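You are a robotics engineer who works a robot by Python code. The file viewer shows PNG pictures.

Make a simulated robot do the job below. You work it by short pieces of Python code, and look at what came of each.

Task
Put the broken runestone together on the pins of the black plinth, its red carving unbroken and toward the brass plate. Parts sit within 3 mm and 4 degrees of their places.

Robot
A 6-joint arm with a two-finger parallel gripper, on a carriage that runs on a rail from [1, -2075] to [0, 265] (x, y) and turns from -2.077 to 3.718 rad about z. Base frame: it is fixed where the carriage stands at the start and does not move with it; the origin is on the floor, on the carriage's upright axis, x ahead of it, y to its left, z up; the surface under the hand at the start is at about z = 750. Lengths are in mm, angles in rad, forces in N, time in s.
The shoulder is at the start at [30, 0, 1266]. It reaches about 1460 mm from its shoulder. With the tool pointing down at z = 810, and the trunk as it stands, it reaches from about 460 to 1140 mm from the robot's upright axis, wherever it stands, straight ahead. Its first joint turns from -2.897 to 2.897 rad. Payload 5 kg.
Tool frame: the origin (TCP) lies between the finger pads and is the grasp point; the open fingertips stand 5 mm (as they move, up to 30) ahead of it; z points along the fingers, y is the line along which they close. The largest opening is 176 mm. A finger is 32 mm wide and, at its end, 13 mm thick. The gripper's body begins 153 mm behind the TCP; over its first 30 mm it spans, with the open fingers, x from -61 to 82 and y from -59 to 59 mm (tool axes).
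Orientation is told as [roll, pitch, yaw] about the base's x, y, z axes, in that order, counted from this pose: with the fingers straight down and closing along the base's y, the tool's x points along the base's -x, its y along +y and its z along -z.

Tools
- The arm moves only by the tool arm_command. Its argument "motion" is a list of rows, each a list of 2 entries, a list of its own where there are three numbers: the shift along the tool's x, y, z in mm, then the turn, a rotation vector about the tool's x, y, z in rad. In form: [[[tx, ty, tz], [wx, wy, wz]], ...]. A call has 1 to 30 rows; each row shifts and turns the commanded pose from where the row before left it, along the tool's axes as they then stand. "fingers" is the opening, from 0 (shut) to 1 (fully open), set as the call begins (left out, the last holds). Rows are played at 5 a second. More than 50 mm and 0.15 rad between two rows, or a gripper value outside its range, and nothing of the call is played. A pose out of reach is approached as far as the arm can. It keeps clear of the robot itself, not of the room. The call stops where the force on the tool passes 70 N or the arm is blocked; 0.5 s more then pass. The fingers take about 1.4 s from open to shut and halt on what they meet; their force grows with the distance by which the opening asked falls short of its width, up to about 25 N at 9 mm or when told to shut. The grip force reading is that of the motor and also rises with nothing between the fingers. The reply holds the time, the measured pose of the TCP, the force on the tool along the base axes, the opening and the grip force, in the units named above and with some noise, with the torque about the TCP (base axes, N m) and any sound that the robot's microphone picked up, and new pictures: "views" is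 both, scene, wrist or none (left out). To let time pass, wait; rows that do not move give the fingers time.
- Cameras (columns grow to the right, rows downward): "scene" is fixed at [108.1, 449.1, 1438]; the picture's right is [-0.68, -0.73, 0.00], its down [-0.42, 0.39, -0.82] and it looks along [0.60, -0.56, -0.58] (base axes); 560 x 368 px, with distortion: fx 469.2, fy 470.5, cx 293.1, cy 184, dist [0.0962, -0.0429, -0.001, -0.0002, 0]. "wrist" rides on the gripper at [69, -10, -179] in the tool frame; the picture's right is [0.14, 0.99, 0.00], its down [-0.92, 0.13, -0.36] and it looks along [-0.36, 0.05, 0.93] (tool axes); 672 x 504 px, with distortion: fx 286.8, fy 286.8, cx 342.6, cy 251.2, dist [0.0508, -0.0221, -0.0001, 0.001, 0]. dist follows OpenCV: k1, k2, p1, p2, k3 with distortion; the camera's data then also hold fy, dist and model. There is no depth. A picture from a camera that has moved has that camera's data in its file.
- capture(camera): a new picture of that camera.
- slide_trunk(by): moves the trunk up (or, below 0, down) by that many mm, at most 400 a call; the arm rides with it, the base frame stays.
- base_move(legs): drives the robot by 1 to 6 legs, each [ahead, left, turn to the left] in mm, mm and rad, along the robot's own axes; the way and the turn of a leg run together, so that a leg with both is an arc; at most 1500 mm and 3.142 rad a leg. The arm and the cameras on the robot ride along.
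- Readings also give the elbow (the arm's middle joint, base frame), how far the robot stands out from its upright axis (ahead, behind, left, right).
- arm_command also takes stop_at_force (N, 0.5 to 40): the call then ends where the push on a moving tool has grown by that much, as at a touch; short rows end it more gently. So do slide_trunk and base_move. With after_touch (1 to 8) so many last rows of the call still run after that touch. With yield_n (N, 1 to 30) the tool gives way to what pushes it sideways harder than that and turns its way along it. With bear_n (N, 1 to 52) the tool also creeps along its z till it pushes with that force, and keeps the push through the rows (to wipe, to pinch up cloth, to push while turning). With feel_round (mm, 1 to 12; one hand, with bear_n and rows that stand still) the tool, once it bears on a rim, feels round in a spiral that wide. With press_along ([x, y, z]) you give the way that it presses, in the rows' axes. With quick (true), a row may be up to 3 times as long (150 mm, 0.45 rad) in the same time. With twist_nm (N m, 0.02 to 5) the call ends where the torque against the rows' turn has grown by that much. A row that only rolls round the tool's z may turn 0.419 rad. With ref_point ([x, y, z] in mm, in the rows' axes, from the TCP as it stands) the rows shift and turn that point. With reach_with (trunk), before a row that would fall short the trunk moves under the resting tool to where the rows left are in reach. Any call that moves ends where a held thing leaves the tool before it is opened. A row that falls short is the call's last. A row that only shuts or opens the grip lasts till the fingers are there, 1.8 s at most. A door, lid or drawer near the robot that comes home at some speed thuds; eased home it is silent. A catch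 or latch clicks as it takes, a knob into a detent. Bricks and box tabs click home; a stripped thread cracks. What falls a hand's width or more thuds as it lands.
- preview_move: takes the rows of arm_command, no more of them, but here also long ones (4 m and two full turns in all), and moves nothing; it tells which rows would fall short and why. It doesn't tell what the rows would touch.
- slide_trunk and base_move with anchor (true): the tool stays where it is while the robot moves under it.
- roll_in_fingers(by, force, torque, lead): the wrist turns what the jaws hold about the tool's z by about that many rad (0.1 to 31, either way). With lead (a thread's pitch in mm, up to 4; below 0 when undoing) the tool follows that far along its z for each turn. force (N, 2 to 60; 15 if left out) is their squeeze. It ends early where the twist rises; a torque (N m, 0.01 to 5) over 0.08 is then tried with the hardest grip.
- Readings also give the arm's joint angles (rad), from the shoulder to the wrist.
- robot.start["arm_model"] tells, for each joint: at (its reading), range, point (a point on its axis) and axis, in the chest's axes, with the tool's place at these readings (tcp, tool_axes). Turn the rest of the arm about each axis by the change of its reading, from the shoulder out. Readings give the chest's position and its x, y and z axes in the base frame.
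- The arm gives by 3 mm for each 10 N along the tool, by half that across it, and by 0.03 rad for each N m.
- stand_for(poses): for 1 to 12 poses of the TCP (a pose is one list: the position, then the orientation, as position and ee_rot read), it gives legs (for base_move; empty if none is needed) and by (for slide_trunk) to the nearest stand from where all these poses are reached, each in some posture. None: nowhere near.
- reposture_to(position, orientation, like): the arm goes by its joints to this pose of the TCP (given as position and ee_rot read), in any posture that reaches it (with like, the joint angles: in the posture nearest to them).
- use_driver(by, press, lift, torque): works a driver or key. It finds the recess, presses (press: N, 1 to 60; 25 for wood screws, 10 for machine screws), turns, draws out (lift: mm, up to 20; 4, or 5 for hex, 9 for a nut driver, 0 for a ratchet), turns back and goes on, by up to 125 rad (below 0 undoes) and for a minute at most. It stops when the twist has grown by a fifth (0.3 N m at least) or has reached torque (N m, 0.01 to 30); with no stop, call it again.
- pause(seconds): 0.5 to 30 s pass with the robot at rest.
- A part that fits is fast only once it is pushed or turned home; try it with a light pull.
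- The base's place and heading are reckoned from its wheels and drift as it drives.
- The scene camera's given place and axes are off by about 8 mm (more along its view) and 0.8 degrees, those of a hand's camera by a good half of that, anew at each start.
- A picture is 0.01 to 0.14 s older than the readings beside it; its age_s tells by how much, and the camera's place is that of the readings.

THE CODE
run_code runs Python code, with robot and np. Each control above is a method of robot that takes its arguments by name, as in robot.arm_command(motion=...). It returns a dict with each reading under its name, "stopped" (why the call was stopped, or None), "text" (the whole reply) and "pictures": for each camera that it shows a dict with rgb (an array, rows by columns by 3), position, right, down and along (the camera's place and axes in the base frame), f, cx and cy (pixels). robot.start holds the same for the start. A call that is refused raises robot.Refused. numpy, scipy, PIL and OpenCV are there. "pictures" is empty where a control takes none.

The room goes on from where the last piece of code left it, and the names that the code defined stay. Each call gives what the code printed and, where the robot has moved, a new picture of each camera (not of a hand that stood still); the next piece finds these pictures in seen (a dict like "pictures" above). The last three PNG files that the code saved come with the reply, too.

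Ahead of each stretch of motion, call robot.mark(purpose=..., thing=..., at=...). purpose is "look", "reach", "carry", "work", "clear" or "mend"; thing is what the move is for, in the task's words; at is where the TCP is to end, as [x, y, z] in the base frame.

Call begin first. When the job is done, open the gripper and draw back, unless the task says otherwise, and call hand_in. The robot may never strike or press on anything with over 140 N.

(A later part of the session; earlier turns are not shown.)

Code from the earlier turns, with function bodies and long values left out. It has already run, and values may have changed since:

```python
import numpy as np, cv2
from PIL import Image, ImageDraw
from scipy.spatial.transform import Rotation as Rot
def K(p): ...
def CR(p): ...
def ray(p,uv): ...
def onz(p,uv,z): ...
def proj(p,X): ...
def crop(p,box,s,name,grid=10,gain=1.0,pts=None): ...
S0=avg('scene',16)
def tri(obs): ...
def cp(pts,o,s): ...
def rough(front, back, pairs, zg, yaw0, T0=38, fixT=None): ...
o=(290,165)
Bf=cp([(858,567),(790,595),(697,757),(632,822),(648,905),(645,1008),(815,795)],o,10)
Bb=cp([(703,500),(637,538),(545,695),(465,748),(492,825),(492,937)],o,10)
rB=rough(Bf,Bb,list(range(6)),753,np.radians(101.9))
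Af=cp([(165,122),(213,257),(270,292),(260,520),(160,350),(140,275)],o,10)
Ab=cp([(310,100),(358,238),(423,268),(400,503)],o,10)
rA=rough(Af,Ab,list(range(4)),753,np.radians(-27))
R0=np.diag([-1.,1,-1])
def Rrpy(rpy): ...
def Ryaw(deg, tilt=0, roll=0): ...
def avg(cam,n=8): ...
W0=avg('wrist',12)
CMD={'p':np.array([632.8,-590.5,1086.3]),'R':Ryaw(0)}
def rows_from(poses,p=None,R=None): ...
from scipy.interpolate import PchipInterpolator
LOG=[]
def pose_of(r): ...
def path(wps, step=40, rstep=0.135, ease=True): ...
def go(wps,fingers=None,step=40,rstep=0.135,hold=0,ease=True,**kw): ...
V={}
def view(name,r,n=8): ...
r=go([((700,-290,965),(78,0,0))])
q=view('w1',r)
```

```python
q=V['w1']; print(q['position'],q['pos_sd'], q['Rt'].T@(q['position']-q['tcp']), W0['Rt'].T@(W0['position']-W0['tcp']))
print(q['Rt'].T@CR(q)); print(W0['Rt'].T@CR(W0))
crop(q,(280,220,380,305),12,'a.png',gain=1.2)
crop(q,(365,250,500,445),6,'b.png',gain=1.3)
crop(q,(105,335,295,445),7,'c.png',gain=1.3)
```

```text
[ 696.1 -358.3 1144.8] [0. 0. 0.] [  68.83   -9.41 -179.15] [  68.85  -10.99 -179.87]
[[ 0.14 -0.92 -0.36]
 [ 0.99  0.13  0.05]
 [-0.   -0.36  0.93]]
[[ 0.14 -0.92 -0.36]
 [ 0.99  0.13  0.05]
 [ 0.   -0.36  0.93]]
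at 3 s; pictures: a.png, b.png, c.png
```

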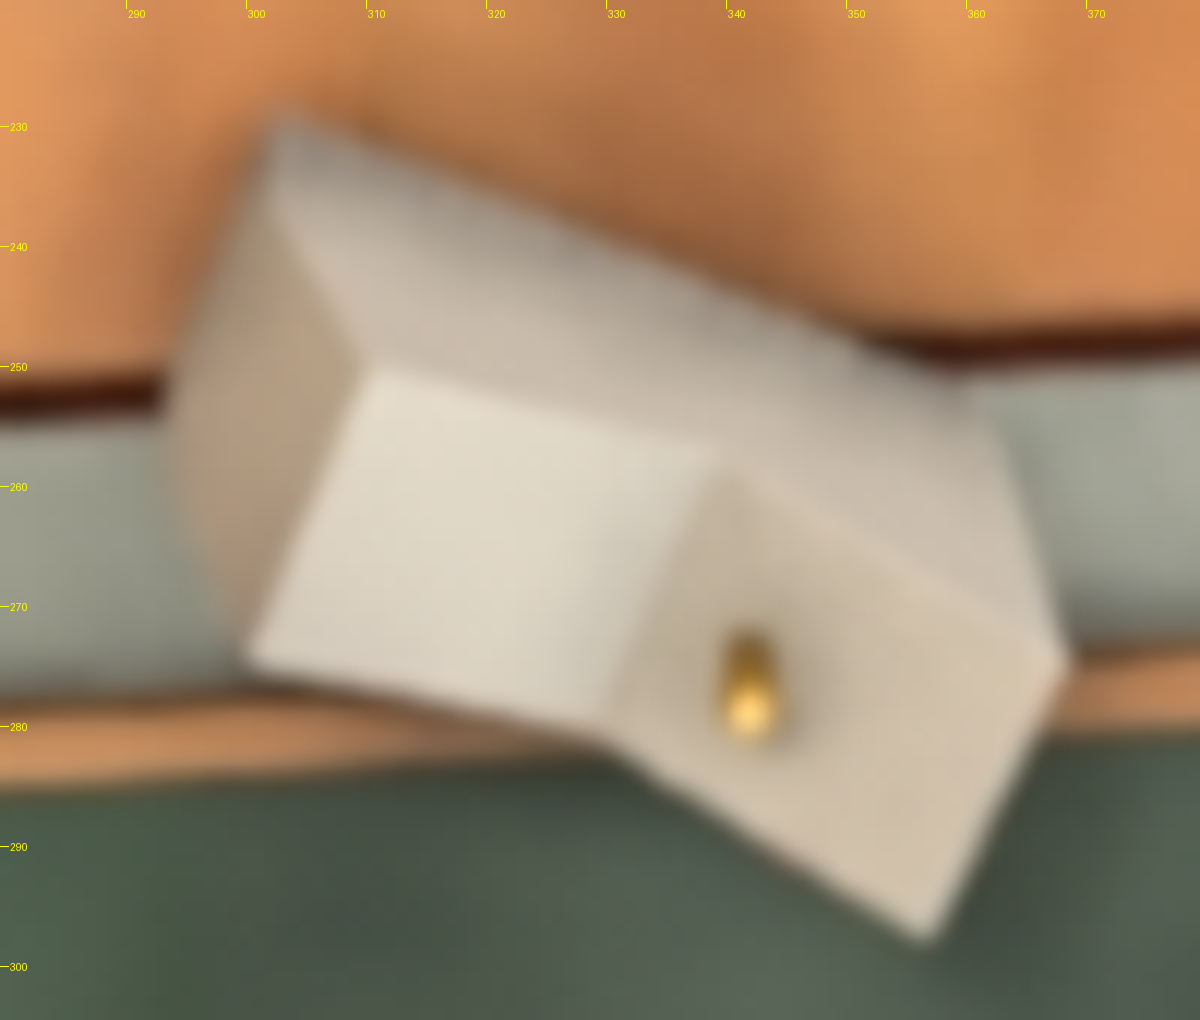

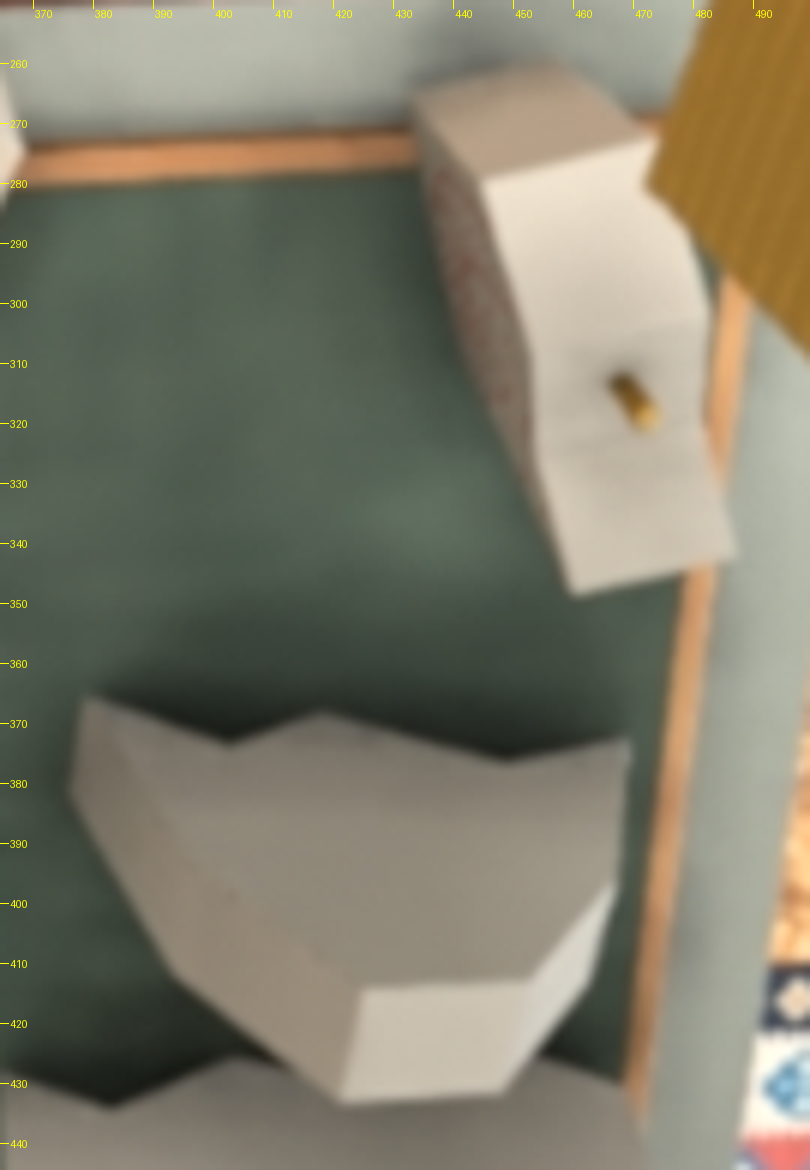

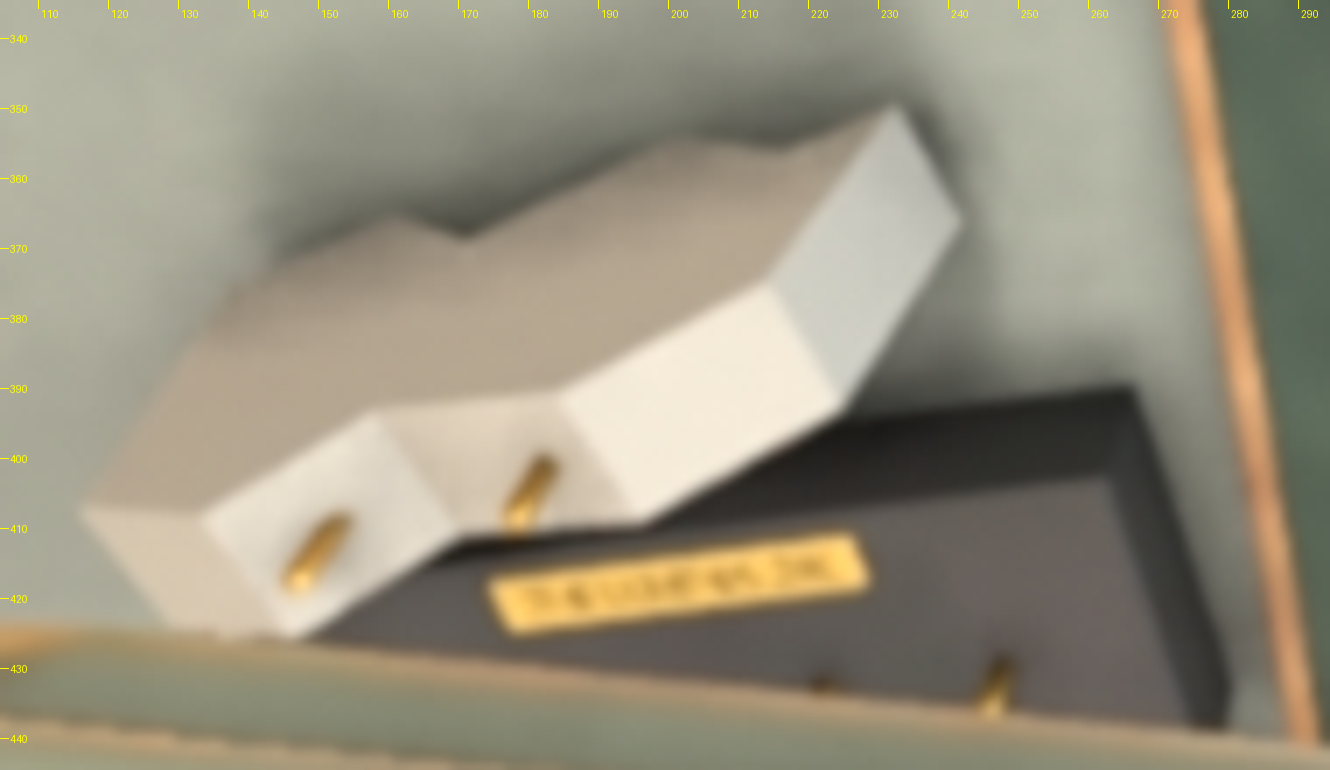

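```python
src=r'''
import numpy as np, cv2
from scipy.optimize import least_squares
from scipy.spatial.transform import Rotation as Rot
from scipy.ndimage import map_coordinates, gaussian_filter
PAR={}; PRI={}   # name -> value array ; name -> (mean, sd)
POLY={'A':['bm','b1','p5','p4','p3','k'],'B':['b0','bm','k','p3','p2','p1','p0'],
 'C':['p0','p1','p2','p3','p4','p5','q5','q4','q3','q2','q1','q0'],
 'D':['q0','q1','q2','q3','q4','q5','r4','r3','r2','r1','r0'],
 'E':['r0','r1','r2','r3','r4','t3','t2','t1','t0']}
def rv(v):
    return cv2.Rodrigues(np.asarray(v,float))[0]
def eul(y,t,r):
    y,t,r=np.radians([y,t,r]); return rv([0,0,y])@rv([0,t,0])@rv([r,0,0])
def prof(P,ob):
    if ob=='P':
        L,W,H=P['Pdim']; return np.array([[-L/2,-H],[L/2,-H],[L/2,0],[-L/2,0]]),W
    return np.array([P[k] for k in POLY[ob]]),P['T'][0]
def local(P,ob):
    pr,T=prof(P,ob); n=len(pr)
    return np.r_[np.c_[pr[:,0],np.full(n,-T/2),pr[:,1]],np.c_[pr[:,0],np.full(n,T/2),pr[:,1]]]
CEN={'A':np.array([45,0,30.]),'B':np.array([-45,0,30.]),'C':np.array([0,0,95.]),'D':np.array([0,0,165.]),'E':np.array([0,0,235.]),'P':np.zeros(3)}
def objRT(P,inst,vn=None):
    # instance name: object letter first; 'h' second = held (pose in the tool frame)
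    x=P[inst]; R=eul(*x[3:]); t=x[:3]-R@CEN[inst[0]]
    if inst[1]=='h':
        Rt,pt=toolRT(P,vn); F=np.diag([-1.,1,-1])
        return Rt@F@R, Rt@F@t+pt
    return R,t
VIEWS={}
def toolRT(P,vn):
    v=VIEWS[vn]; d=P['d_'+v.get('tool',vn)]; v=VIEWS[v.get('tool',vn)]
    return rv(np.radians(d[3:]))@v['Rt'], v['tcp']+d[:3]
def camRT(P,vn):
    v=VIEWS[vn]
    if v['cam']=='scene':
        d=P['scene']; return rv(np.radians(d[3:]))@np.array([v['right'],v['down'],v['along']]).T, v['position']+d[:3]
    Rt,pt=toolRT(P,vn); d=P['mount']
    return Rt@rv(np.radians(d[3:]))@MR, pt+Rt@(MP+d[:3])
def project(v,Rc,pc,X):
    c=(X-pc)@Rc; x=c[...,0]/c[...,2]; y=c[...,1]/c[...,2]; r2=x*x+y*y; k1,k2,p1,p2,k3=v['dist']
    s=1+k1*r2+k2*r2*r2
    return np.stack([v['f']*(x*s+2*p1*x*y+p2*(r2+2*x*x))+v['cx'], v['fy']*(y*s+p1*(r2+2*y*y)+2*p2*x*y)+v['cy']],-1)
def pj(P,vn,X):
    return project(VIEWS[vn],*camRT(P,vn),np.asarray(X,float))
def world(P,inst,vn=None,L=None):
    R,t=objRT(P,inst,vn); return (local(P,inst[0]) if L is None else np.asarray(L,float))@R.T+t
def solve(resf,free,loss='soft_l1',nfev=30,verbose=True):
    sz=[len(PAR[k]) for k in free]; ix=np.r_[0,np.cumsum(sz)]
    def un(x):
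        P=dict(PAR)
        for i,k in enumerate(free): P[k]=x[ix[i]:ix[i+1]]
        return P
    def f(x):
        P=un(x); r=resf(P)
        r=np.sign(r)*np.sqrt(2*np.log1p(r*r/2)) if loss=='cauchy' else np.sign(r)*np.sqrt(2*(np.sqrt(1+r*r)-1))
        return np.r_[r,np.concatenate([(P[k]-PRI[k][0])/PRI[k][1] for k in free if k in PRI]+[np.zeros(0)])]
    s=least_squares(f,np.concatenate([PAR[k] for k in free]).astype(float),max_nfev=nfev,x_scale='jac',ftol=1e-5)
    P=un(s.x); C=np.linalg.pinv(s.jac.T@s.jac); SD={}
    for i,k in enumerate(free): PAR[k]=P[k].copy(); SD[k]=np.sqrt(np.diag(C)[ix[i]:ix[i+1]])
    if verbose: print('cost',round(s.cost,1),'n',len(s.fun))
    return SD
'''
exec(src)
MR=Rot.from_matrix(np.array([V['w1']['Rt'].T@CR(V['w1']),W0['Rt'].T@CR(W0)])).mean().as_matrix(); MP=np.array([69,-10,-179.3])
print(np.degrees(Rot.from_matrix(MR.T@V['w1']['Rt'].T@CR(V['w1'])).as_rotvec()), seen['wrist']['position'], seen['wrist']['along']*100,V['w1']['along']*100)
print(np.array2string(CR(W0),precision=5))
print(np.array2string(MR,precision=5))
```

```text
[ 0.11 -0.02  0.11] [ 696.1 -358.3 1144.8] [  2.72  35.37 -93.5 ] [  2.72  35.37 -93.5 ]
[[-0.13955  0.92289  0.35888]
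 [ 0.99021  0.12974  0.0514 ]
 [ 0.00088  0.36254 -0.93197]]
[[ 0.13872 -0.92297 -0.35901]
 [ 0.99033  0.12929  0.05027]
 [ 0.00002 -0.36251  0.93198]]
at 3 s; pictures: none, as the robot has not moved
```

```python
a=np.radians(8.0); b=np.arcsin(0.3625)
MR=np.array([[np.sin(a),np.cos(a),0],[-np.cos(b)*np.cos(a),np.cos(b)*np.sin(a),-np.sin(b)],[-np.sin(b)*np.cos(a),np.sin(b)*np.sin(a),np.cos(b)]]).T
MP=np.array([69,-9.7,-179.3])
def addview(name,q,insts):
    VIEWS[name]=q; q['insts']=insts
    if q['cam']=='wrist':
        if 'tcp_read' not in q:
            q['tcp_read'],q['Rt_read']=q['tcp'].copy(),q['Rt'].copy()
            R2=CR(q)@MR.T; p2=q['position']-R2@MP
            q['Rt']=Rot.from_matrix(np.array([R2,q['Rt']])).mean().as_matrix(); q['tcp']=(p2+q['tcp'])/2
            print(name,'reading vs camera pose',p2-q['tcp_read'],np.degrees(Rot.from_matrix(R2@q['Rt_read'].T).as_rotvec()))
        PAR['d_'+name]=np.zeros(6); PRI['d_'+name]=(np.zeros(6),np.array([.35,.35,.35,.1,.1,.1]))
ALL=['A0','B0','C0','D0','E0','P0']
addview('s0',S0,ALL); addview('w0',W0,['A0','B0']); addview('w1',V['w1'],ALL)
PAR['scene']=np.zeros(6); PRI['scene']=(np.zeros(6),np.array([7,7,7,.7,.7,.7]))
PAR['mount']=np.zeros(6); PRI['mount']=(np.zeros(6),np.array([3.5,3.5,3.5,.4,.4,.4]))
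init={'b0':(-92,0),'bm':(-12,0),'b1':(92,0),'k':(-8,30),
'p0':(-92,55),'p1':(-58,70),'p2':(-21,54),'p3':(8,65),'p4':(50,52),'p5':(91,70),
'q0':(-90,122),'q1':(-55,113),'q2':(-21,133),'q3':(25,117),'q4':(59,135),'q5':(85,128),
'r0':(-76,190),'r1':(-39,203),'r2':(-8,186),'r3':(39,197),'r4':(77,181),
't0':(-54,245),'t1':(-20,274),'t2':(22,270),'t3':(57,236)}
for k,v in init.items(): PAR[k]=np.array(v,float); PRI[k]=(np.array(v,float),np.array([15.,15.]))
for k in('b0','bm','b1'): PRI[k]=(PAR[k].copy(),np.array([15,.01]))
PAR['T']=np.array([35.5]); PRI['T']=(PAR['T'].copy(),np.array([3.]))
PAR['Pdim']=np.array([220.,110,25]); PRI['Pdim']=(PAR['Pdim'].copy(),np.array([10.,10,5]))
for k,v in {'A0':(712,-190,782,151,0,0),'B0':(555,-140,783,101.9,0,0),'C0':(600,156,793,183.5,0,0),'D0':(971,-11,795,193.9,0,0),'E0':(588,29,795,170.7,0,0),'P0':(967,110,775,5.3,0,0)}.items():
    PAR[k]=np.array(v,float); PRI[k]=(PAR[k].copy(),np.array([30,30,30,10,10,1.5]))
PRI['P0']=(PAR['P0'].copy(),np.array([30,30,30,10,.02,.02]))
PTS=[]
def addpts(vn,inst,side,d,o,s,sd=0.7):
    ob=inst[0]; names=POLY.get(ob,['0','1','2','3']); n=len(names)
    for k,xy in d.items(): PTS.append((vn,inst,names.index(k)+n*side,cp(xy,o,s),sd))
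o=(170,230)
addpts('s0','C0',0,dict(zip('q0 q1 q2 q3 q4 q5 p5 p4 p3 p2 p1 p0'.split(),[(100,322),(215,430),(290,428),(435,585),(535,608),(617,697),(655,930),(535,880),(412,740),(325,692),(212,550),(137,527)])),o,8)
addpts('s0','C0',1,dict(zip('q0 q1 q2 q3 q4 q5 p5'.split(),[(232,238),(338,343),(412,340),(558,495),(660,510),(750,593),(785,822)])),o,8)
addpts('s0','E0',0,dict(zip('r0 t0 t1 t2 t3 r4 r3 r2 r1'.split(),[(677,278),(712,158),(780,145),(878,265),(965,460),(1020,683),(920,530),(812,437),(750,323)])),o,8)
addpts('s0','E0',1,dict(zip('t1 t2 t3 r4'.split(),[(912,85),(1015,205),(1095,395),(1150,607)])),o,8)
o=(90,140)
addpts('s0','D0',0,dict(zip('r0 r1 r2 r3 r4 q5 q4 q3 q2 q1 q0'.split(),[(618,178),(710,180),(808,275),(937,300),(1055,400),(1098,572),(1020,523),(930,528),(797,423),(715,436),(620,365)])),o,9)
addpts('s0','D0',1,dict(zip('r0 r1 r2 r3 r4 q5'.split(),[(715,125),(808,127),(897,215),(1022,235),(1142,337),(1188,502)])),o,9)
addpts('s0','P0',0,{'2':(428,332),'3':(942,672),'0':(955,757)},o,9)
addpts('s0','P0',1,{'2':(52,513),'3':(568,892),'0':(582,982),'1':(78,598)},o,9)
o=(290,165)
addpts('s0','B0',1,dict(zip('p0 p1 p2 p3 k bm b0'.split(),[(858,567),(790,595),(697,757),(632,822),(648,905),(645,1008),(815,795)])),o,10)
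addpts('s0','B0',0,dict(zip('p0 p1 p2 p3 k bm'.split(),[(703,500),(637,538),(545,695),(465,748),(492,825),(492,937)])),o,10)
addpts('s0','A0',0,dict(zip('p3 p4 p5 b1'.split(),[(165,122),(213,257),(270,292),(260,520)])),o,10)
addpts('s0','A0',1,dict(zip('p3 p4 p5 b1'.split(),[(310,100),(358,238),(423,268),(400,503)])),o,10)
o=(280,220)
addpts('w1','A0',1,{'bm':(275,98),'p3':(370,368),'p4':(722,448),'p5':(1078,660),'b1':(985,405)},o,12)
addpts('w1','A0',0,{'p3':(240,662),'p4':(600,742),'p5':(930,950),'k':(150,450)},o,12)
o=(365,250)
addpts('w1','B0',0,{'b0':(412,97),'p0':(482,182),'p3':(573,598)},o,6)
addpts('w1','B0',1,{'b0':(560,58),'p3':(740,555)},o,6)
addpts('w1','E0',1,{'r0':(85,695),'r1':(230,745),'r2':(322,710),'r3':(505,763),'r4':(632,737),'t3':(615,880),'t2':(530,980),'t1':(362,990)},o,6)
addpts('w1','E0',0,{'r0':(68,790),'t0':(175,975),'t1':(340,1104),'t2':(503,1093),'t3':(592,985)},o,6)
addpts('w1','C0',1,{'p1':(110,1110),'p2':(235,1055)},o,6)
o=(105,335)
addpts('w1','D0',1,{'q0':(235,290),'q2':(465,240),'q3':(680,135),'q4':(783,152),'q5':(897,100),'r4':(770,283),'r3':(555,398),'r2':(372,412),'r1':(200,517),'r0':(75,510)},o,7)
addpts('w1','D0',0,{'q5':(965,220),'r4':(845,408),'r3':(643,525),'r2':(462,538),'r1':(292,640)},o,7)
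addpts('w1','P0',0,{'0':(1133,383),'3':(1108,477)},o,7)
o=(520,85)
addpts('w0','A0',0,{'p5':(408,873)},o,5); addpts('w0','A0',1,{'p5':(337,815),'b1':(182,760)},o,5)
addpts('w0','B0',0,{'p0':(520,528),'b0':(385,492)},o,5); addpts('w0','B0',1,{'p0':(552,402),'b0':(410,380)},o,5)
def res_pts(P):
    cache={};out=[]
    for vn,inst,i,uv,sd in PTS:
        if (vn,inst) not in cache: cache[vn,inst]=pj(P,vn,world(P,inst,vn))
        out.append((cache[vn,inst][i]-uv)/sd)
    return np.concatenate(out)
def res_gauge(P): return np.array([(P['b0'][0]+P['b1'][0])/0.05, (P['P0'][2]-P['Pdim'][2]-750)/3])
free=list(PAR.keys())
SD=solve(lambda P:np.r_[res_pts(P),res_gauge(P)],free)
def show(keys,SD=None):
    for k in keys: print(k,PAR[k], '' if SD is None or k not in SD else ('+-',SD[k]))
show(free,SD)
rr=res_pts(PAR).reshape(-1,2)
for p,r_ in zip(PTS,rr):
    if np.linalg.norm(r_)>2: print(p[:3],r_)
```

```text
w0 reading vs camera pose [ 0.48 -1.22  0.7 ] [-0.01 -0.11  0.08]
w1 reading vs camera pose [-0.17 -0.12 -0.27] [-0.1   0.03 -0.13]
cost 29.3 n 376
d_w0 [ 0.   -0.05 -0.02 -0.03 -0.01 -0.  ] ('+-', array([0.35, 0.35, 0.35, 0.1 , 0.1 , 0.1 ]))
d_w1 [-0.02  0.05 -0.01  0.01  0.01  0.01] ('+-', array([0.35, 0.35, 0.35, 0.1 , 0.1 , 0.1 ]))
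scene [ 5.51  2.79  0.27 -0.39  0.04  0.33] ('+-', array([5.16, 5.55, 4.98, 0.31, 0.26, 0.29]))
mount [-4.4  -1.82  2.71  0.44 -0.46 -0.09] ('+-', array([2.22, 2.2 , 2.65, 0.21, 0.24, 0.28]))
b0 [-85.02   0.  ] ('+-', array([1.27, 0.01]))
bm [-8.8 -0. ] ('+-', array([1.27, 0.01]))
b1 [85.02  0.  ] ('+-', array([1.27, 0.01]))
k [-6.39 28.84] ('+-', array([1.3 , 1.94]))
p0 [-91.53  59.19] ('+-', array([1.2 , 1.38]))
p1 [-59.28  72.15] ('+-', array([1.8 , 1.87]))
p2 [-20.91  55.84] ('+-', array([1.8 , 1.84]))
p3 [11.6  64.66] ('+-', array([0.94, 1.52]))
p4 [50.55 51.04] ('+-', array([1.12, 1.49]))
p5 [90.63 68.29] ('+-', array([1.24, 1.41]))
q0 [-87.9  124.95] ('+-', array([2.41, 2.43]))
q1 [-50.78 115.7 ] ('+-', array([2.42, 2.34]))
q2 [-20.52 135.04] ('+-', array([2.37, 2.25]))
q3 [ 26.01 119.56] ('+-', array([2.17, 2.27]))
q4 [ 60.27 137.9 ] ('+-', array([2.32, 2.56]))
q5 [ 86.41 132.3 ] ('+-', array([2.22, 2.7 ]))
r0 [-77.46 190.48] ('+-', array([2.6 , 2.48]))
r1 [-39.46 204.14] ('+-', array([2.7 , 2.31]))
r2 [-11.01 187.78] ('+-', array([2.53, 2.26]))
r3 [ 36.45 199.49] ('+-', array([2.64, 2.47]))
r4 [ 75.95 183.87] ('+-', array([2.52, 2.78]))
t0 [-53.7  246.34] ('+-', array([3.29, 2.68]))
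t1 [-18.41 275.73] ('+-', array([3.64, 2.58]))
t2 [ 22.29 268.02] ('+-', array([3.53, 2.64]))
t3 [ 54.58 234.77] ('+-', array([3.1 , 2.81]))
T [35.86] ('+-', array([0.34]))
Pdim [221.62 109.24  27.53] ('+-', array([2.73, 1.37, 1.17]))
A0 [ 728.7  -201.13  781.69  152.72   -0.57    0.03] ('+-', array([2.24, 1.85, 3.21, 0.59, 1.18, 0.67]))
B0 [ 557.83 -140.87  788.8   103.26   -0.74    0.17] ('+-', array([1.67, 2.13, 3.1 , 0.47, 1.12, 0.53]))
C0 [605.48 157.65 799.82 183.83  -3.4   -0.66] ('+-', array([3.25, 3.1 , 3.36, 0.49, 0.9 , 0.88]))
D0 [981.13  -9.5  798.33 194.23   2.54  -0.06] ('+-', array([4.11, 3.17, 3.71, 0.4 , 0.99, 0.52]))
E0 [594.56  31.22 805.47 171.71  -2.41  -0.17] ('+-', array([3.74, 2.55, 3.92, 0.45, 1.15, 0.53]))
P0 [970.85 115.59 779.52   5.58  -0.    -0.  ] ('+-', array([4.23, 3.59, 2.84, 0.48, 0.02, 0.02]))
at 3 s; pictures: none, as the robot has not moved
```

```python
def com(ob):
    pr=prof(PAR,ob)[0]; x,y=pr.T; x2,y2=np.roll(x,-1),np.roll(y,-1); c=x*y2-x2*y; A=c.sum()/2
    return np.array([((x+x2)*c).sum()/(6*A),0,((y+y2)*c).sum()/(6*A)]),A
for ob in 'ABCDE': print(ob,com(ob))
g=world(PAR,'A0',L=[com('A')[0]])[0]; print(g)
r=go([((g[0],g[1],880),(152.7,0,0))],hold=1)
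q=view('w2',r); addview('w2',q,['A0','B0','C0','E0'])
def edges_of(ob):
    n=len(prof(PAR,ob)[0]); E=[]
    for i in range(n):
        j=(i+1)%n; E+= [(i,j),(i+n,j+n),(i,i+n)]
    return E
def overlay(vn,box,s,name,insts=None,gain=1.2):
    I=crop(VIEWS[vn],box,s,name,gain=gain,grid=20); d=ImageDraw.Draw(I)
    for inst in insts or VIEWS[vn]['insts']:
        uv=(pj(PAR,vn,world(PAR,inst,vn))-np.array(box[:2])+.5)*s
        for i,j in edges_of(inst[0]): d.line([*uv[i],*uv[j]],fill=(0,255,255),width=1)
    I.save(name)
overlay('w2',(0,0,672,504),2,'a.png')
```

```text
A (array([42.28,  0.  , 28.88]), np.float64(5328.774853650048))
B (array([-46.32,   0.  ,  33.51]), np.float64(5463.076435542139))
C (array([ 4.7,  0. , 94. ]), np.float64(11706.27268211142))
D (array([ -5.21,   0.  , 159.75]), np.float64(11009.129445140583))
E (array([ -1.39,   0.  , 227.09]), np.float64(8223.345205944479))
[ 731.1  -202.38  780.54]
12 rows; stopped None | pos [ 731.2 -203.6  879.8] err [ 0.1  -1.22 -0.2 ] rot err deg [0.08 0.02 0.05] | F [0.0, -0.2, 0.9] T [0.01, 0.0, -0.03] w 175.8 0.1 j [0.284, 0.887, 0.0, 1.913, 0.005, 0.344, -2.957]
w2 reading vs camera pose [-0.67 -1.06  1.58] [-0.01  0.11 -0.07]
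at 5 s; pictures: scene, wrist, a.png
```

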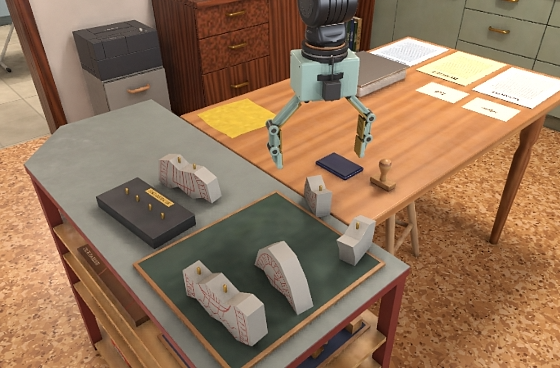

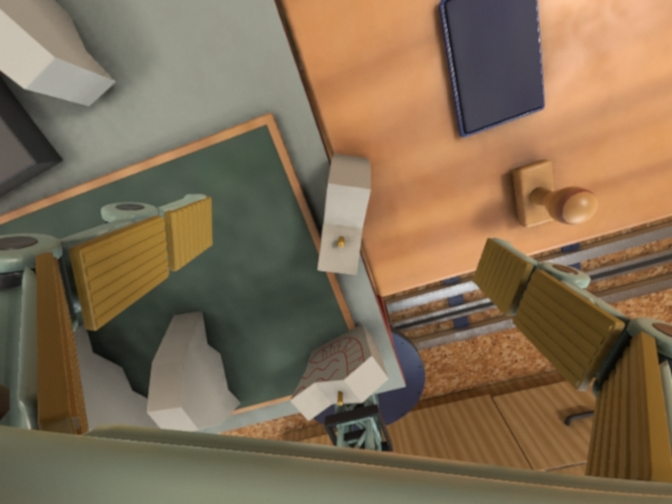

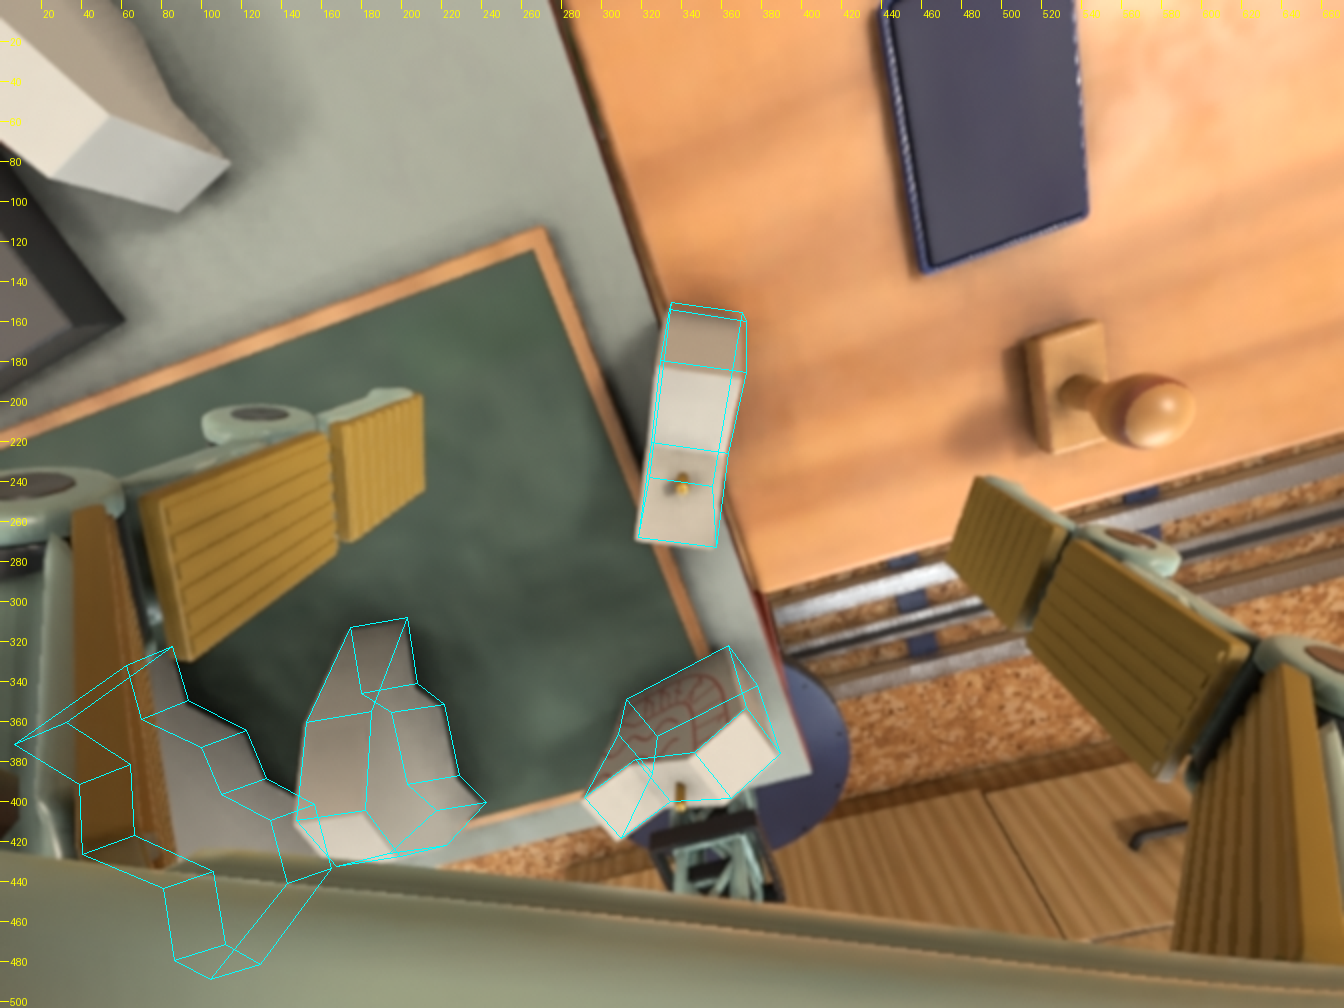

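```python
src2=r'''
from matplotlib.path import Path as _MP
''' 
def inpoly(pr,pts):
    x,y=pts[:,0][:,None],pts[:,1][:,None]; x1,y1=pr[:,0][None],pr[:,1][None]; x2,y2=np.roll(x1,-1,1),np.roll(y1,-1,1)
    c=((y1>y)!=(y2>y))&(x<(x2-x1)*(y-y1)/(y2-y1+1e-12)+x1)
    return c.sum(1)%2==1
def occluded(vn,X,insts):
    Rc,pc=camRT(PAR,vn); occ=np.zeros(len(X),bool)
    D=pc-X; D/=np.linalg.norm(D,axis=1)[:,None]
    ts=np.r_[1.5,2.5,np.arange(4,320,2.5)]
    S=(X[:,None]+D[:,None]*ts[None,:,None]).reshape(-1,3)
    for inst in insts:
        R,t=objRT(PAR,inst,vn); L=(S-t)@R; pr,T=prof(PAR,inst[0])
        m=(np.abs(L[:,1])<T/2-.02)&(L[:,0]>pr[:,0].min())&(L[:,0]<pr[:,0].max())&(L[:,2]>pr[:,1].min())&(L[:,2]<pr[:,1].max())
        ins=np.zeros(len(S),bool); ins[m]=inpoly(pr,L[m][:,[0,2]])
        occ|=ins.reshape(len(X),-1).any(1)
    return occ
def mkmask(polys,dil=4,shape=(504,672)):
    m=np.zeros(shape,np.uint8)
    for p in polys: cv2.fillPoly(m,[np.array(p,np.int32)],1)
    return cv2.dilate(m,np.ones((2*dil+1,2*dil+1),np.uint8))>0
BODY=[(0,424),(90,428),(105,422),(150,424),(480,460),(672,478),(672,504),(0,504)]
M_OPEN=mkmask([BODY,[(0,232),(55,236),(100,220),(100,203),(160,203),(190,192),(212,195),(213,247),(172,271),(92,331),(78,328),(89,432),(0,430)],
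 [(472,280),(486,236),(515,241),(540,261),(590,270),(592,292),(632,316),(672,316),(672,480),(584,476),(592,392),(578,391),(511,323),(505,315)]])
for k in('w0','w1','w2'): VIEWS[k]['mask']=M_OPEN
EDG={}
def pins_px(vn): return np.zeros((0,2))
def measure(vn,rng=2.5,insts=None,sp=3.0):
    v=VIEWS[vn]; wr=v['cam']=='wrist'
    if 'sm' not in v: v['sm']=gaussian_filter(v['rgb'].astype(float),(0.5,0.5,0))
    H,W=v['sm'].shape[:2]; Rc,pc=camRT(PAR,vn); out=[]
    allE=[]
    for inst in v['insts']:
        Xw=world(PAR,inst,vn); R,t=objRT(PAR,inst,vn); pr,T=prof(PAR,inst[0]); n=len(pr)
        dd=np.roll(pr,-1,0)-pr; N=np.c_[dd[:,1],np.zeros(n),-dd[:,0]]@R.T; N/=np.linalg.norm(N,axis=1)[:,None]
        def facing(nn,X): w=pc-X; return nn@w/np.linalg.norm(w)
        for i,j in edges_of(inst[0]):
            if j==i+n: ns=(N[i],N[i-1])
            else: ns=(N[i%n],R[:,1]*(1 if i>=n else -1))
            mid=(Xw[i]+Xw[j])/2; fs=[facing(x,mid) for x in ns]
            if max(fs)<0: continue
            if ((Xw[[i,j]]-pc)@Rc[:,2]).min()<40: continue
            cc=(Xw[[i,j]]-pc)@Rc
            if (np.hypot(cc[:,0],cc[:,1])/cc[:,2]).max()>1.9: continue
            uv=project(v,Rc,pc,Xw[[i,j]]); Lp=np.linalg.norm(uv[1]-uv[0])
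            m=max(2,int(Lp)); s=(np.arange(m)+.5)/m; X=Xw[i]+s[:,None]*(Xw[j]-Xw[i])
            vis=~occluded(vn,X+0.15*(ns[0]+ns[1]),v['insts'])
            allE.append((inst,i,j,s,vis,project(v,Rc,pc,X),Lp,min(fs)<0))
    from scipy.spatial import cKDTree
    pp=np.concatenate([e[5][e[4]] for e in allE]); ids=np.concatenate([np.full(e[4].sum(),k) for k,e in enumerate(allE)])
    pn=pins_px(vn); pp=np.r_[pp,pn]; ids=np.r_[ids,np.full(len(pn),-1)]; tree=cKDTree(pp)
    clr=3.6 if wr else 2.2
    for k,(inst,i,j,s,vis,uv,Lp,sil) in enumerate(allE):
        if Lp<6 or (insts and inst not in insts) or inst in v.get('skip',()): continue
        tg=np.gradient(uv,axis=0); tg/=np.linalg.norm(tg,axis=1)[:,None]; nr=np.c_[-tg[:,1],tg[:,0]]
        for a in range(1,len(s),int(sp)):
            u=uv[a]
            if not vis[a] or not(5<u[0]<W-5 and 5<u[1]<H-5): continue
            if 'mask' in v and v['mask'][int(u[1]+.5),int(u[0]+.5)]: continue
            if any(ids[b]!=k for b in tree.query_ball_point(u,clr)): continue
            ts=np.arange(-rng-1,rng+1.01,.25)
            Q=u+ts[:,None,None]*nr[a]+np.array([-1,0,1])[None,:,None]*tg[a]
            pf=np.stack([map_coordinates(v['sm'][...,c],[Q[...,1],Q[...,0]],order=1,mode='nearest').mean(1) for c in range(3)],-1)
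            g=np.linalg.norm(pf[4:]-pf[:-4],axis=1); tm=ts[2:-2]
            g=np.convolve(g,[.25,.5,.25],'same'); b=2+np.argmax(g[2:-2])
            if b<=2 or b>=len(g)-3 or g[b]<(5 if wr else 9): continue
            w=np.clip(g-.6*g[b],0,None); lo=b; hi=b
            while lo>0 and w[lo-1]>0: lo-=1
            while hi<len(g)-1 and w[hi+1]>0: hi+=1
            t0=(w[lo:hi+1]*tm[lo:hi+1]).sum()/w[lo:hi+1].sum()
            out.append((inst,i,j,s[a],*(u+t0*nr[a]),*nr[a],(.45 if wr else .4)*np.sqrt(1+(12/g[b])**2)))
    E={}
    for inst in set(o[0] for o in out): E[inst]=np.array([o[1:] for o in out if o[0]==inst])
    EDG[vn]=E; return len(out)
def res_edges(P,vns=None,split=False):
    out={}
    for vn in (vns or EDG):
        Rc,pc=camRT(P,vn)
        for inst,e in EDG[vn].items():
            Xw=world(P,inst,vn); X=Xw[e[:,0].astype(int)]*(1-e[:,2:3])+Xw[e[:,1].astype(int)]*e[:,2:3]
            d=((project(VIEWS[vn],Rc,pc,X)-e[:,3:5])*e[:,5:7]).sum(1)
            out[vn,inst]=d if split else d/e[:,7]
    return out if split else np.concatenate(list(out.values()))
def overlay2(vn,box,s,name,gain=1.2):
    I=crop(VIEWS[vn],box,s,name,gain=gain,grid=20); d=ImageDraw.Draw(I); o=np.array(box[:2])-.5
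    for inst in VIEWS[vn]['insts']:
        Xw=world(PAR,inst,vn)
        X=np.concatenate([np.linspace(Xw[i],Xw[j],14) for i,j in edges_of(inst[0])]); Rc,pc=camRT(PAR,vn)
        X=X[~occluded(vn,X+0.3*(pc-X)/np.linalg.norm(pc-X,axis=1)[:,None],VIEWS[vn]['insts'])]
        for u in (pj(PAR,vn,X)-o)*s: d.ellipse([u[0]-1,u[1]-1,u[0]+1,u[1]+1],fill=(0,255,255))
        if vn in EDG and inst in EDG[vn]:
            for u in (EDG[vn][inst][:,3:5]-o)*s: d.ellipse([u[0]-1,u[1]-1,u[0]+1,u[1]+1],fill=(255,0,255))
    for u in (pins_px(vn)-o)*s: d.point([u[0],u[1]],fill=(0,0,255))
    I.save(name)
VIEWS['w2']['insts']=ALL
for k in('d_w0','d_w1','d_w2'): PRI[k]=(np.zeros(6),np.array([.45,.45,.45,.1,.1,.1]))
import time
for it,rng in enumerate((3.5,2.5,2)):
    t=time.time(); print([measure(vn,rng if vn[0]=='w' else 1.5) for vn in VIEWS])
    free=list(PAR.keys())
    SD=solve(lambda P:np.r_[res_edges(P),res_pts(P)*.4,res_gauge(P)],free,loss='cauchy',nfev=12); print(time.time()-t)
show(free,SD)
for k,d in res_edges(PAR,split=True).items(): print(k,len(d),round(float(np.sqrt(np.mean(d**2))),2),round(float(np.median(abs(d))),2))
overlay2('w2',(130,130,420,440),4,'a.png'); overlay2('w1',(100,215,500,445),3.5,'b.png'); overlay2('s0',(85,140,390,355),4.5,'c.png')
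```

```text
[398, 82, 374, 462]
cost 145.6 n 1698
13.738457202911377
[400, 84, 381, 461]
cost 114.7 n 1708
8.922931671142578
[401, 86, 376, 478]
cost 108.5 n 1723
7.93439507484436
d_w0 [-0.03 -0.25 -0.18 -0.12 -0.01  0.03] ('+-', array([0.44, 0.44, 0.43, 0.08, 0.09, 0.08]))
d_w1 [-0.15  0.34 -0.01  0.04  0.05 -0.02] ('+-', array([0.41, 0.42, 0.36, 0.08, 0.08, 0.07]))
scene [ 6.86  1.12 -1.87 -0.59  0.21  0.47] ('+-', array([3.04, 3.44, 3.32, 0.13, 0.12, 0.2 ]))
mount [-5.87 -0.2   1.82  0.4  -0.24 -0.27] ('+-', array([0.82, 0.76, 2.32, 0.09, 0.09, 0.19]))
b0 [-84.46  -0.  ] ('+-', array([0.5 , 0.01]))
bm [-7.89  0.  ] ('+-', array([0.41, 0.01]))
b1 [84.46 -0.  ] ('+-', array([0.5 , 0.01]))
k [-6.47 24.63] ('+-', array([0.41, 1.3 ]))
p0 [-92.15  58.92] ('+-', array([0.55, 0.59]))
p1 [-57.61  72.95] ('+-', array([0.55, 0.46]))
p2 [-19.7   57.06] ('+-', array([0.52, 0.43]))
p3 [11.64 65.14] ('+-', array([0.4 , 0.48]))
p4 [49.44 51.58] ('+-', array([0.41, 0.64]))
p5 [89.86 68.8 ] ('+-', array([0.53, 0.67]))
q0 [-87.88 124.12] ('+-', array([1.22, 1.25]))
q1 [-49.8  114.79] ('+-', array([1.46, 1.29]))
q2 [-20.85 134.56] ('+-', array([1.21, 1.19]))
q3 [ 24.2  118.85] ('+-', array([1.15, 1.09]))
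q4 [ 59.83 138.79] ('+-', array([1.16, 1.26]))
q5 [ 84.7  132.45] ('+-', array([1.07, 1.36]))
r0 [-79.12 187.44] ('+-', array([1.24, 1.37]))
r1 [-41.47 201.75] ('+-', array([1.39, 1.28]))
r2 [-13.43 185.52] ('+-', array([1.3 , 1.22]))
r3 [ 33.94 198.07] ('+-', array([1.3 , 1.28]))
r4 [ 73.04 182.73] ('+-', array([1.19, 1.41]))
t0 [-56.3  242.71] ('+-', array([1.61, 1.55]))
t1 [-21.35 272.45] ('+-', array([1.76, 1.4 ]))
t2 [ 18.08 265.55] ('+-', array([1.89, 1.43]))
t3 [ 51.03 233.18] ('+-', array([1.64, 1.74]))
T [36.26] ('+-', array([0.14]))
Pdim [220.3  108.88  28.56] ('+-', array([1.13, 0.52, 0.28]))
A0 [ 726.38 -200.45  782.54  153.12    0.09   -0.28] ('+-', array([0.76, 0.63, 2.44, 0.23, 0.43, 0.25]))
B0 [ 556.18 -141.1   790.49  103.46    0.24    0.16] ('+-', array([0.74, 0.91, 2.42, 0.23, 0.42, 0.17]))
C0 [603.09 156.41 800.05 183.95  -3.07  -0.03] ('+-', array([1.68, 1.59, 2.44, 0.24, 0.35, 0.48]))
D0 [975.78  -9.27 799.83 194.2    3.32   0.05] ('+-', array([1.99, 1.58, 2.7 , 0.23, 0.53, 0.2 ]))
E0 [589.35  31.15 809.28 171.73  -1.67  -0.08] ('+-', array([1.88, 1.2 , 2.8 , 0.24, 0.59, 0.19]))
P0 [965.92 115.57 780.16   5.77  -0.     0.  ] ('+-', array([2.06, 1.81, 2.35, 0.24, 0.02, 0.02]))
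d_w2 [ 0.15 -0.1   0.15 -0.05 -0.02  0.01] ('+-', array([0.43, 0.44, 0.37, 0.09, 0.09, 0.07]))
('s0', 'B0') 47 0.22 0.13
('s0', 'C0') 102 0.26 0.09
('s0', 'P0') 100 0.23 0.22
('s0', 'D0') 58 0.29 0.11
('s0', 'A0') 35 0.29 0.15
('s0', 'E0') 59 0.11 0.08
('w0', 'B0') 62 0.28 0.12
('w0', 'A0') 24 0.37 0.1
('w1', 'B0') 67 0.33 0.14
('w1', 'C0') 23 0.1 0.06
('w1', 'P0') 44 0.15 0.14
('w1', 'D0') 96 0.23 0.1
('w1', 'A0') 74 0.25 0.09
('w1', 'E0') 72 0.12 0.06
('w2', 'B0') 115 0.26 0.09
('w2', 'C0') 23 0.09 0.05
('w2', 'P0') 33 0.44 0.4
('w2', 'D0') 112 0.13 0.07
('w2', 'A0') 109 0.16 0.07
('w2', 'E0') 86 0.18 0.06
at 5 s; pictures: a.png, b.png, c.png
```

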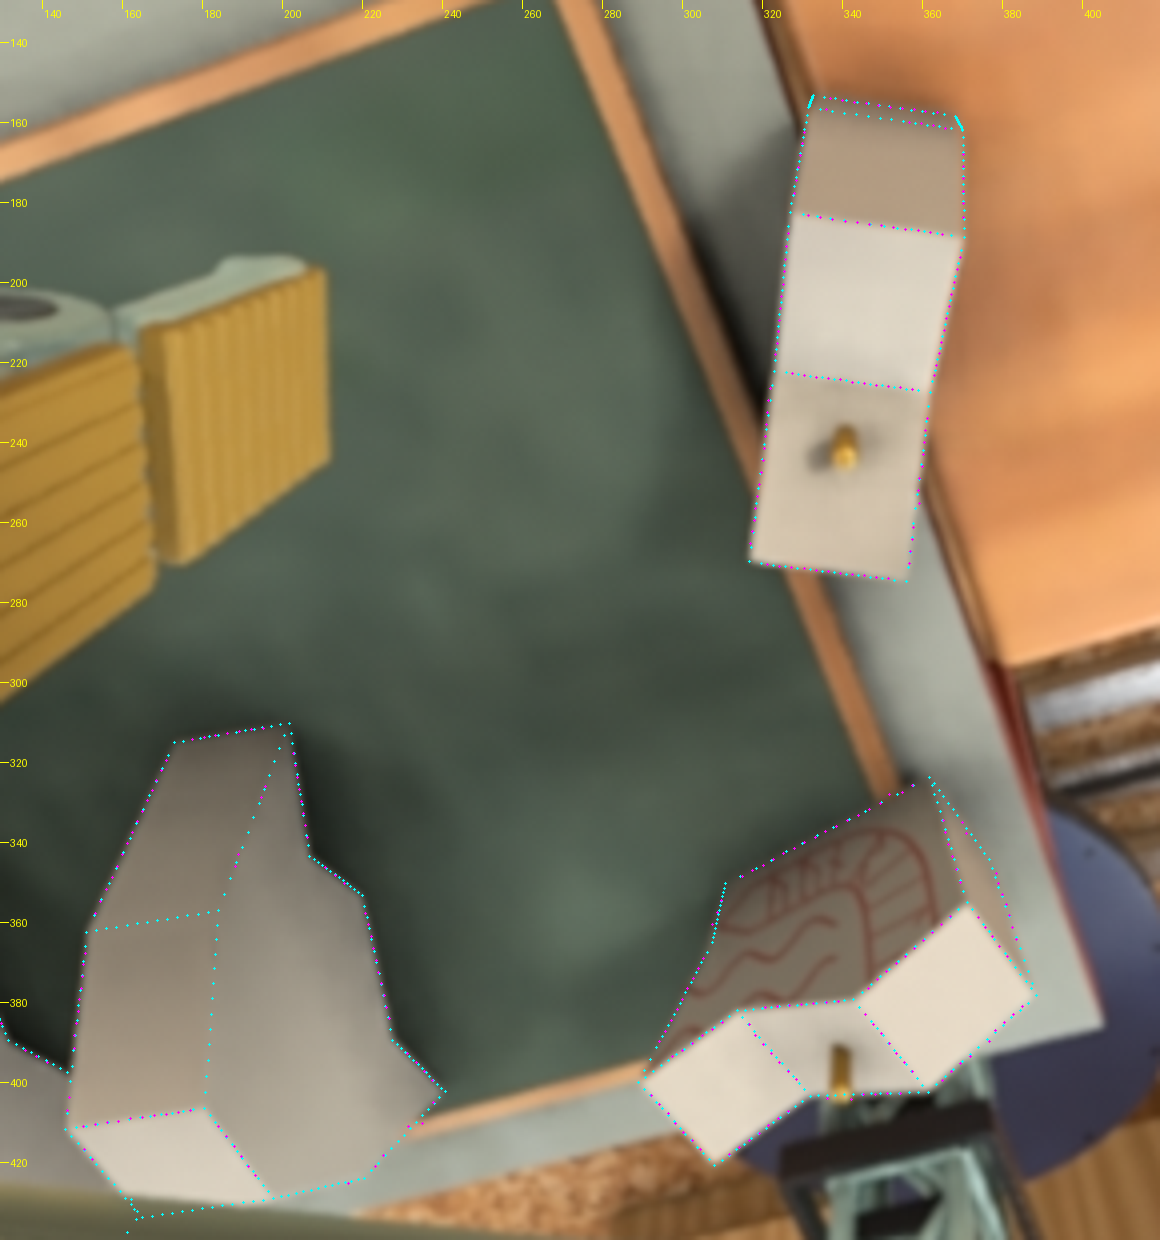

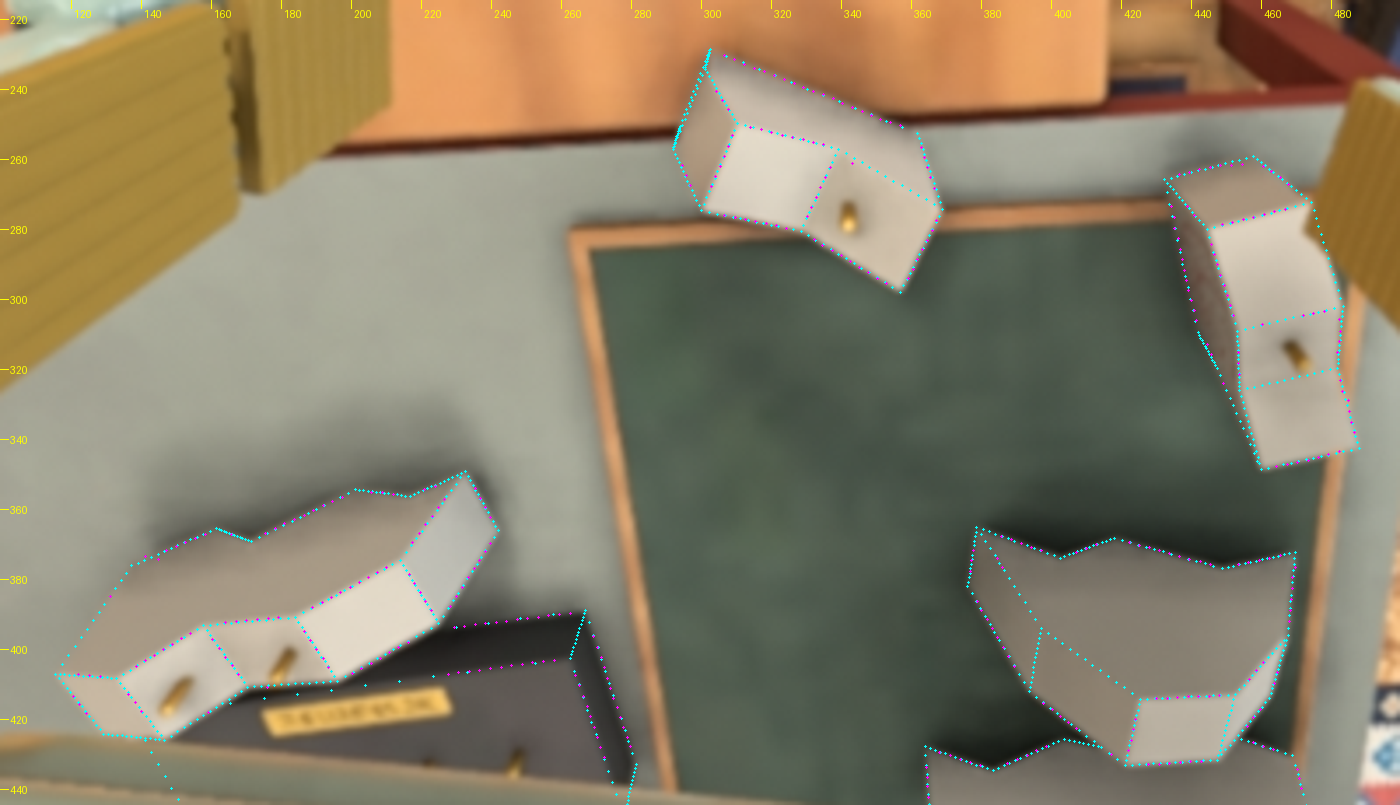

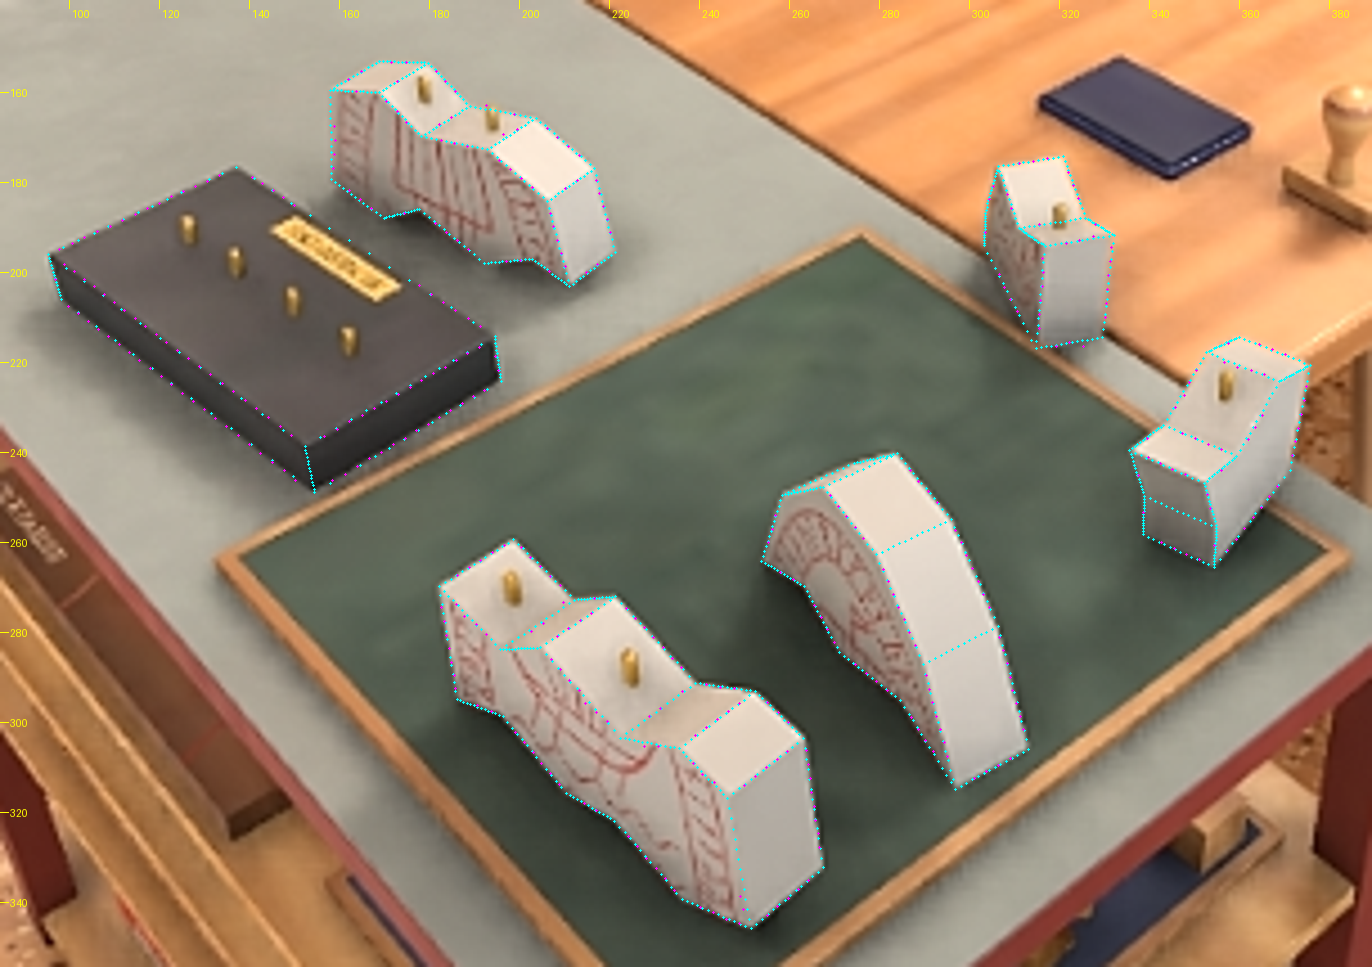

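```python
def tool_px(X):
    d=PAR['mount']; return project(VIEWS['w2'],rv(np.radians(d[3:]))@MR,MP+d[:3],np.array(X,float))
pts=tool_px([(sx*16,sy*87.9,z) for sx in(1,-1) for sy in(1,-1) for z in(5,-25)])
print(pts)
crop(VIEWS['w2'],(150,180,230,285),9,'a.png',pts=pts); crop(VIEWS['w2'],(460,225,550,330),9,'b.png',pts=pts)
```

```text
[[481.14 236.13]
 [504.94 253.01]
 [212.2  197.58]
 [187.99 208.27]
 [466.42 279.04]
 [486.31 301.79]
 [213.32 244.55]
 [190.91 262.45]]
at 5 s; pictures: a.png, b.png
```

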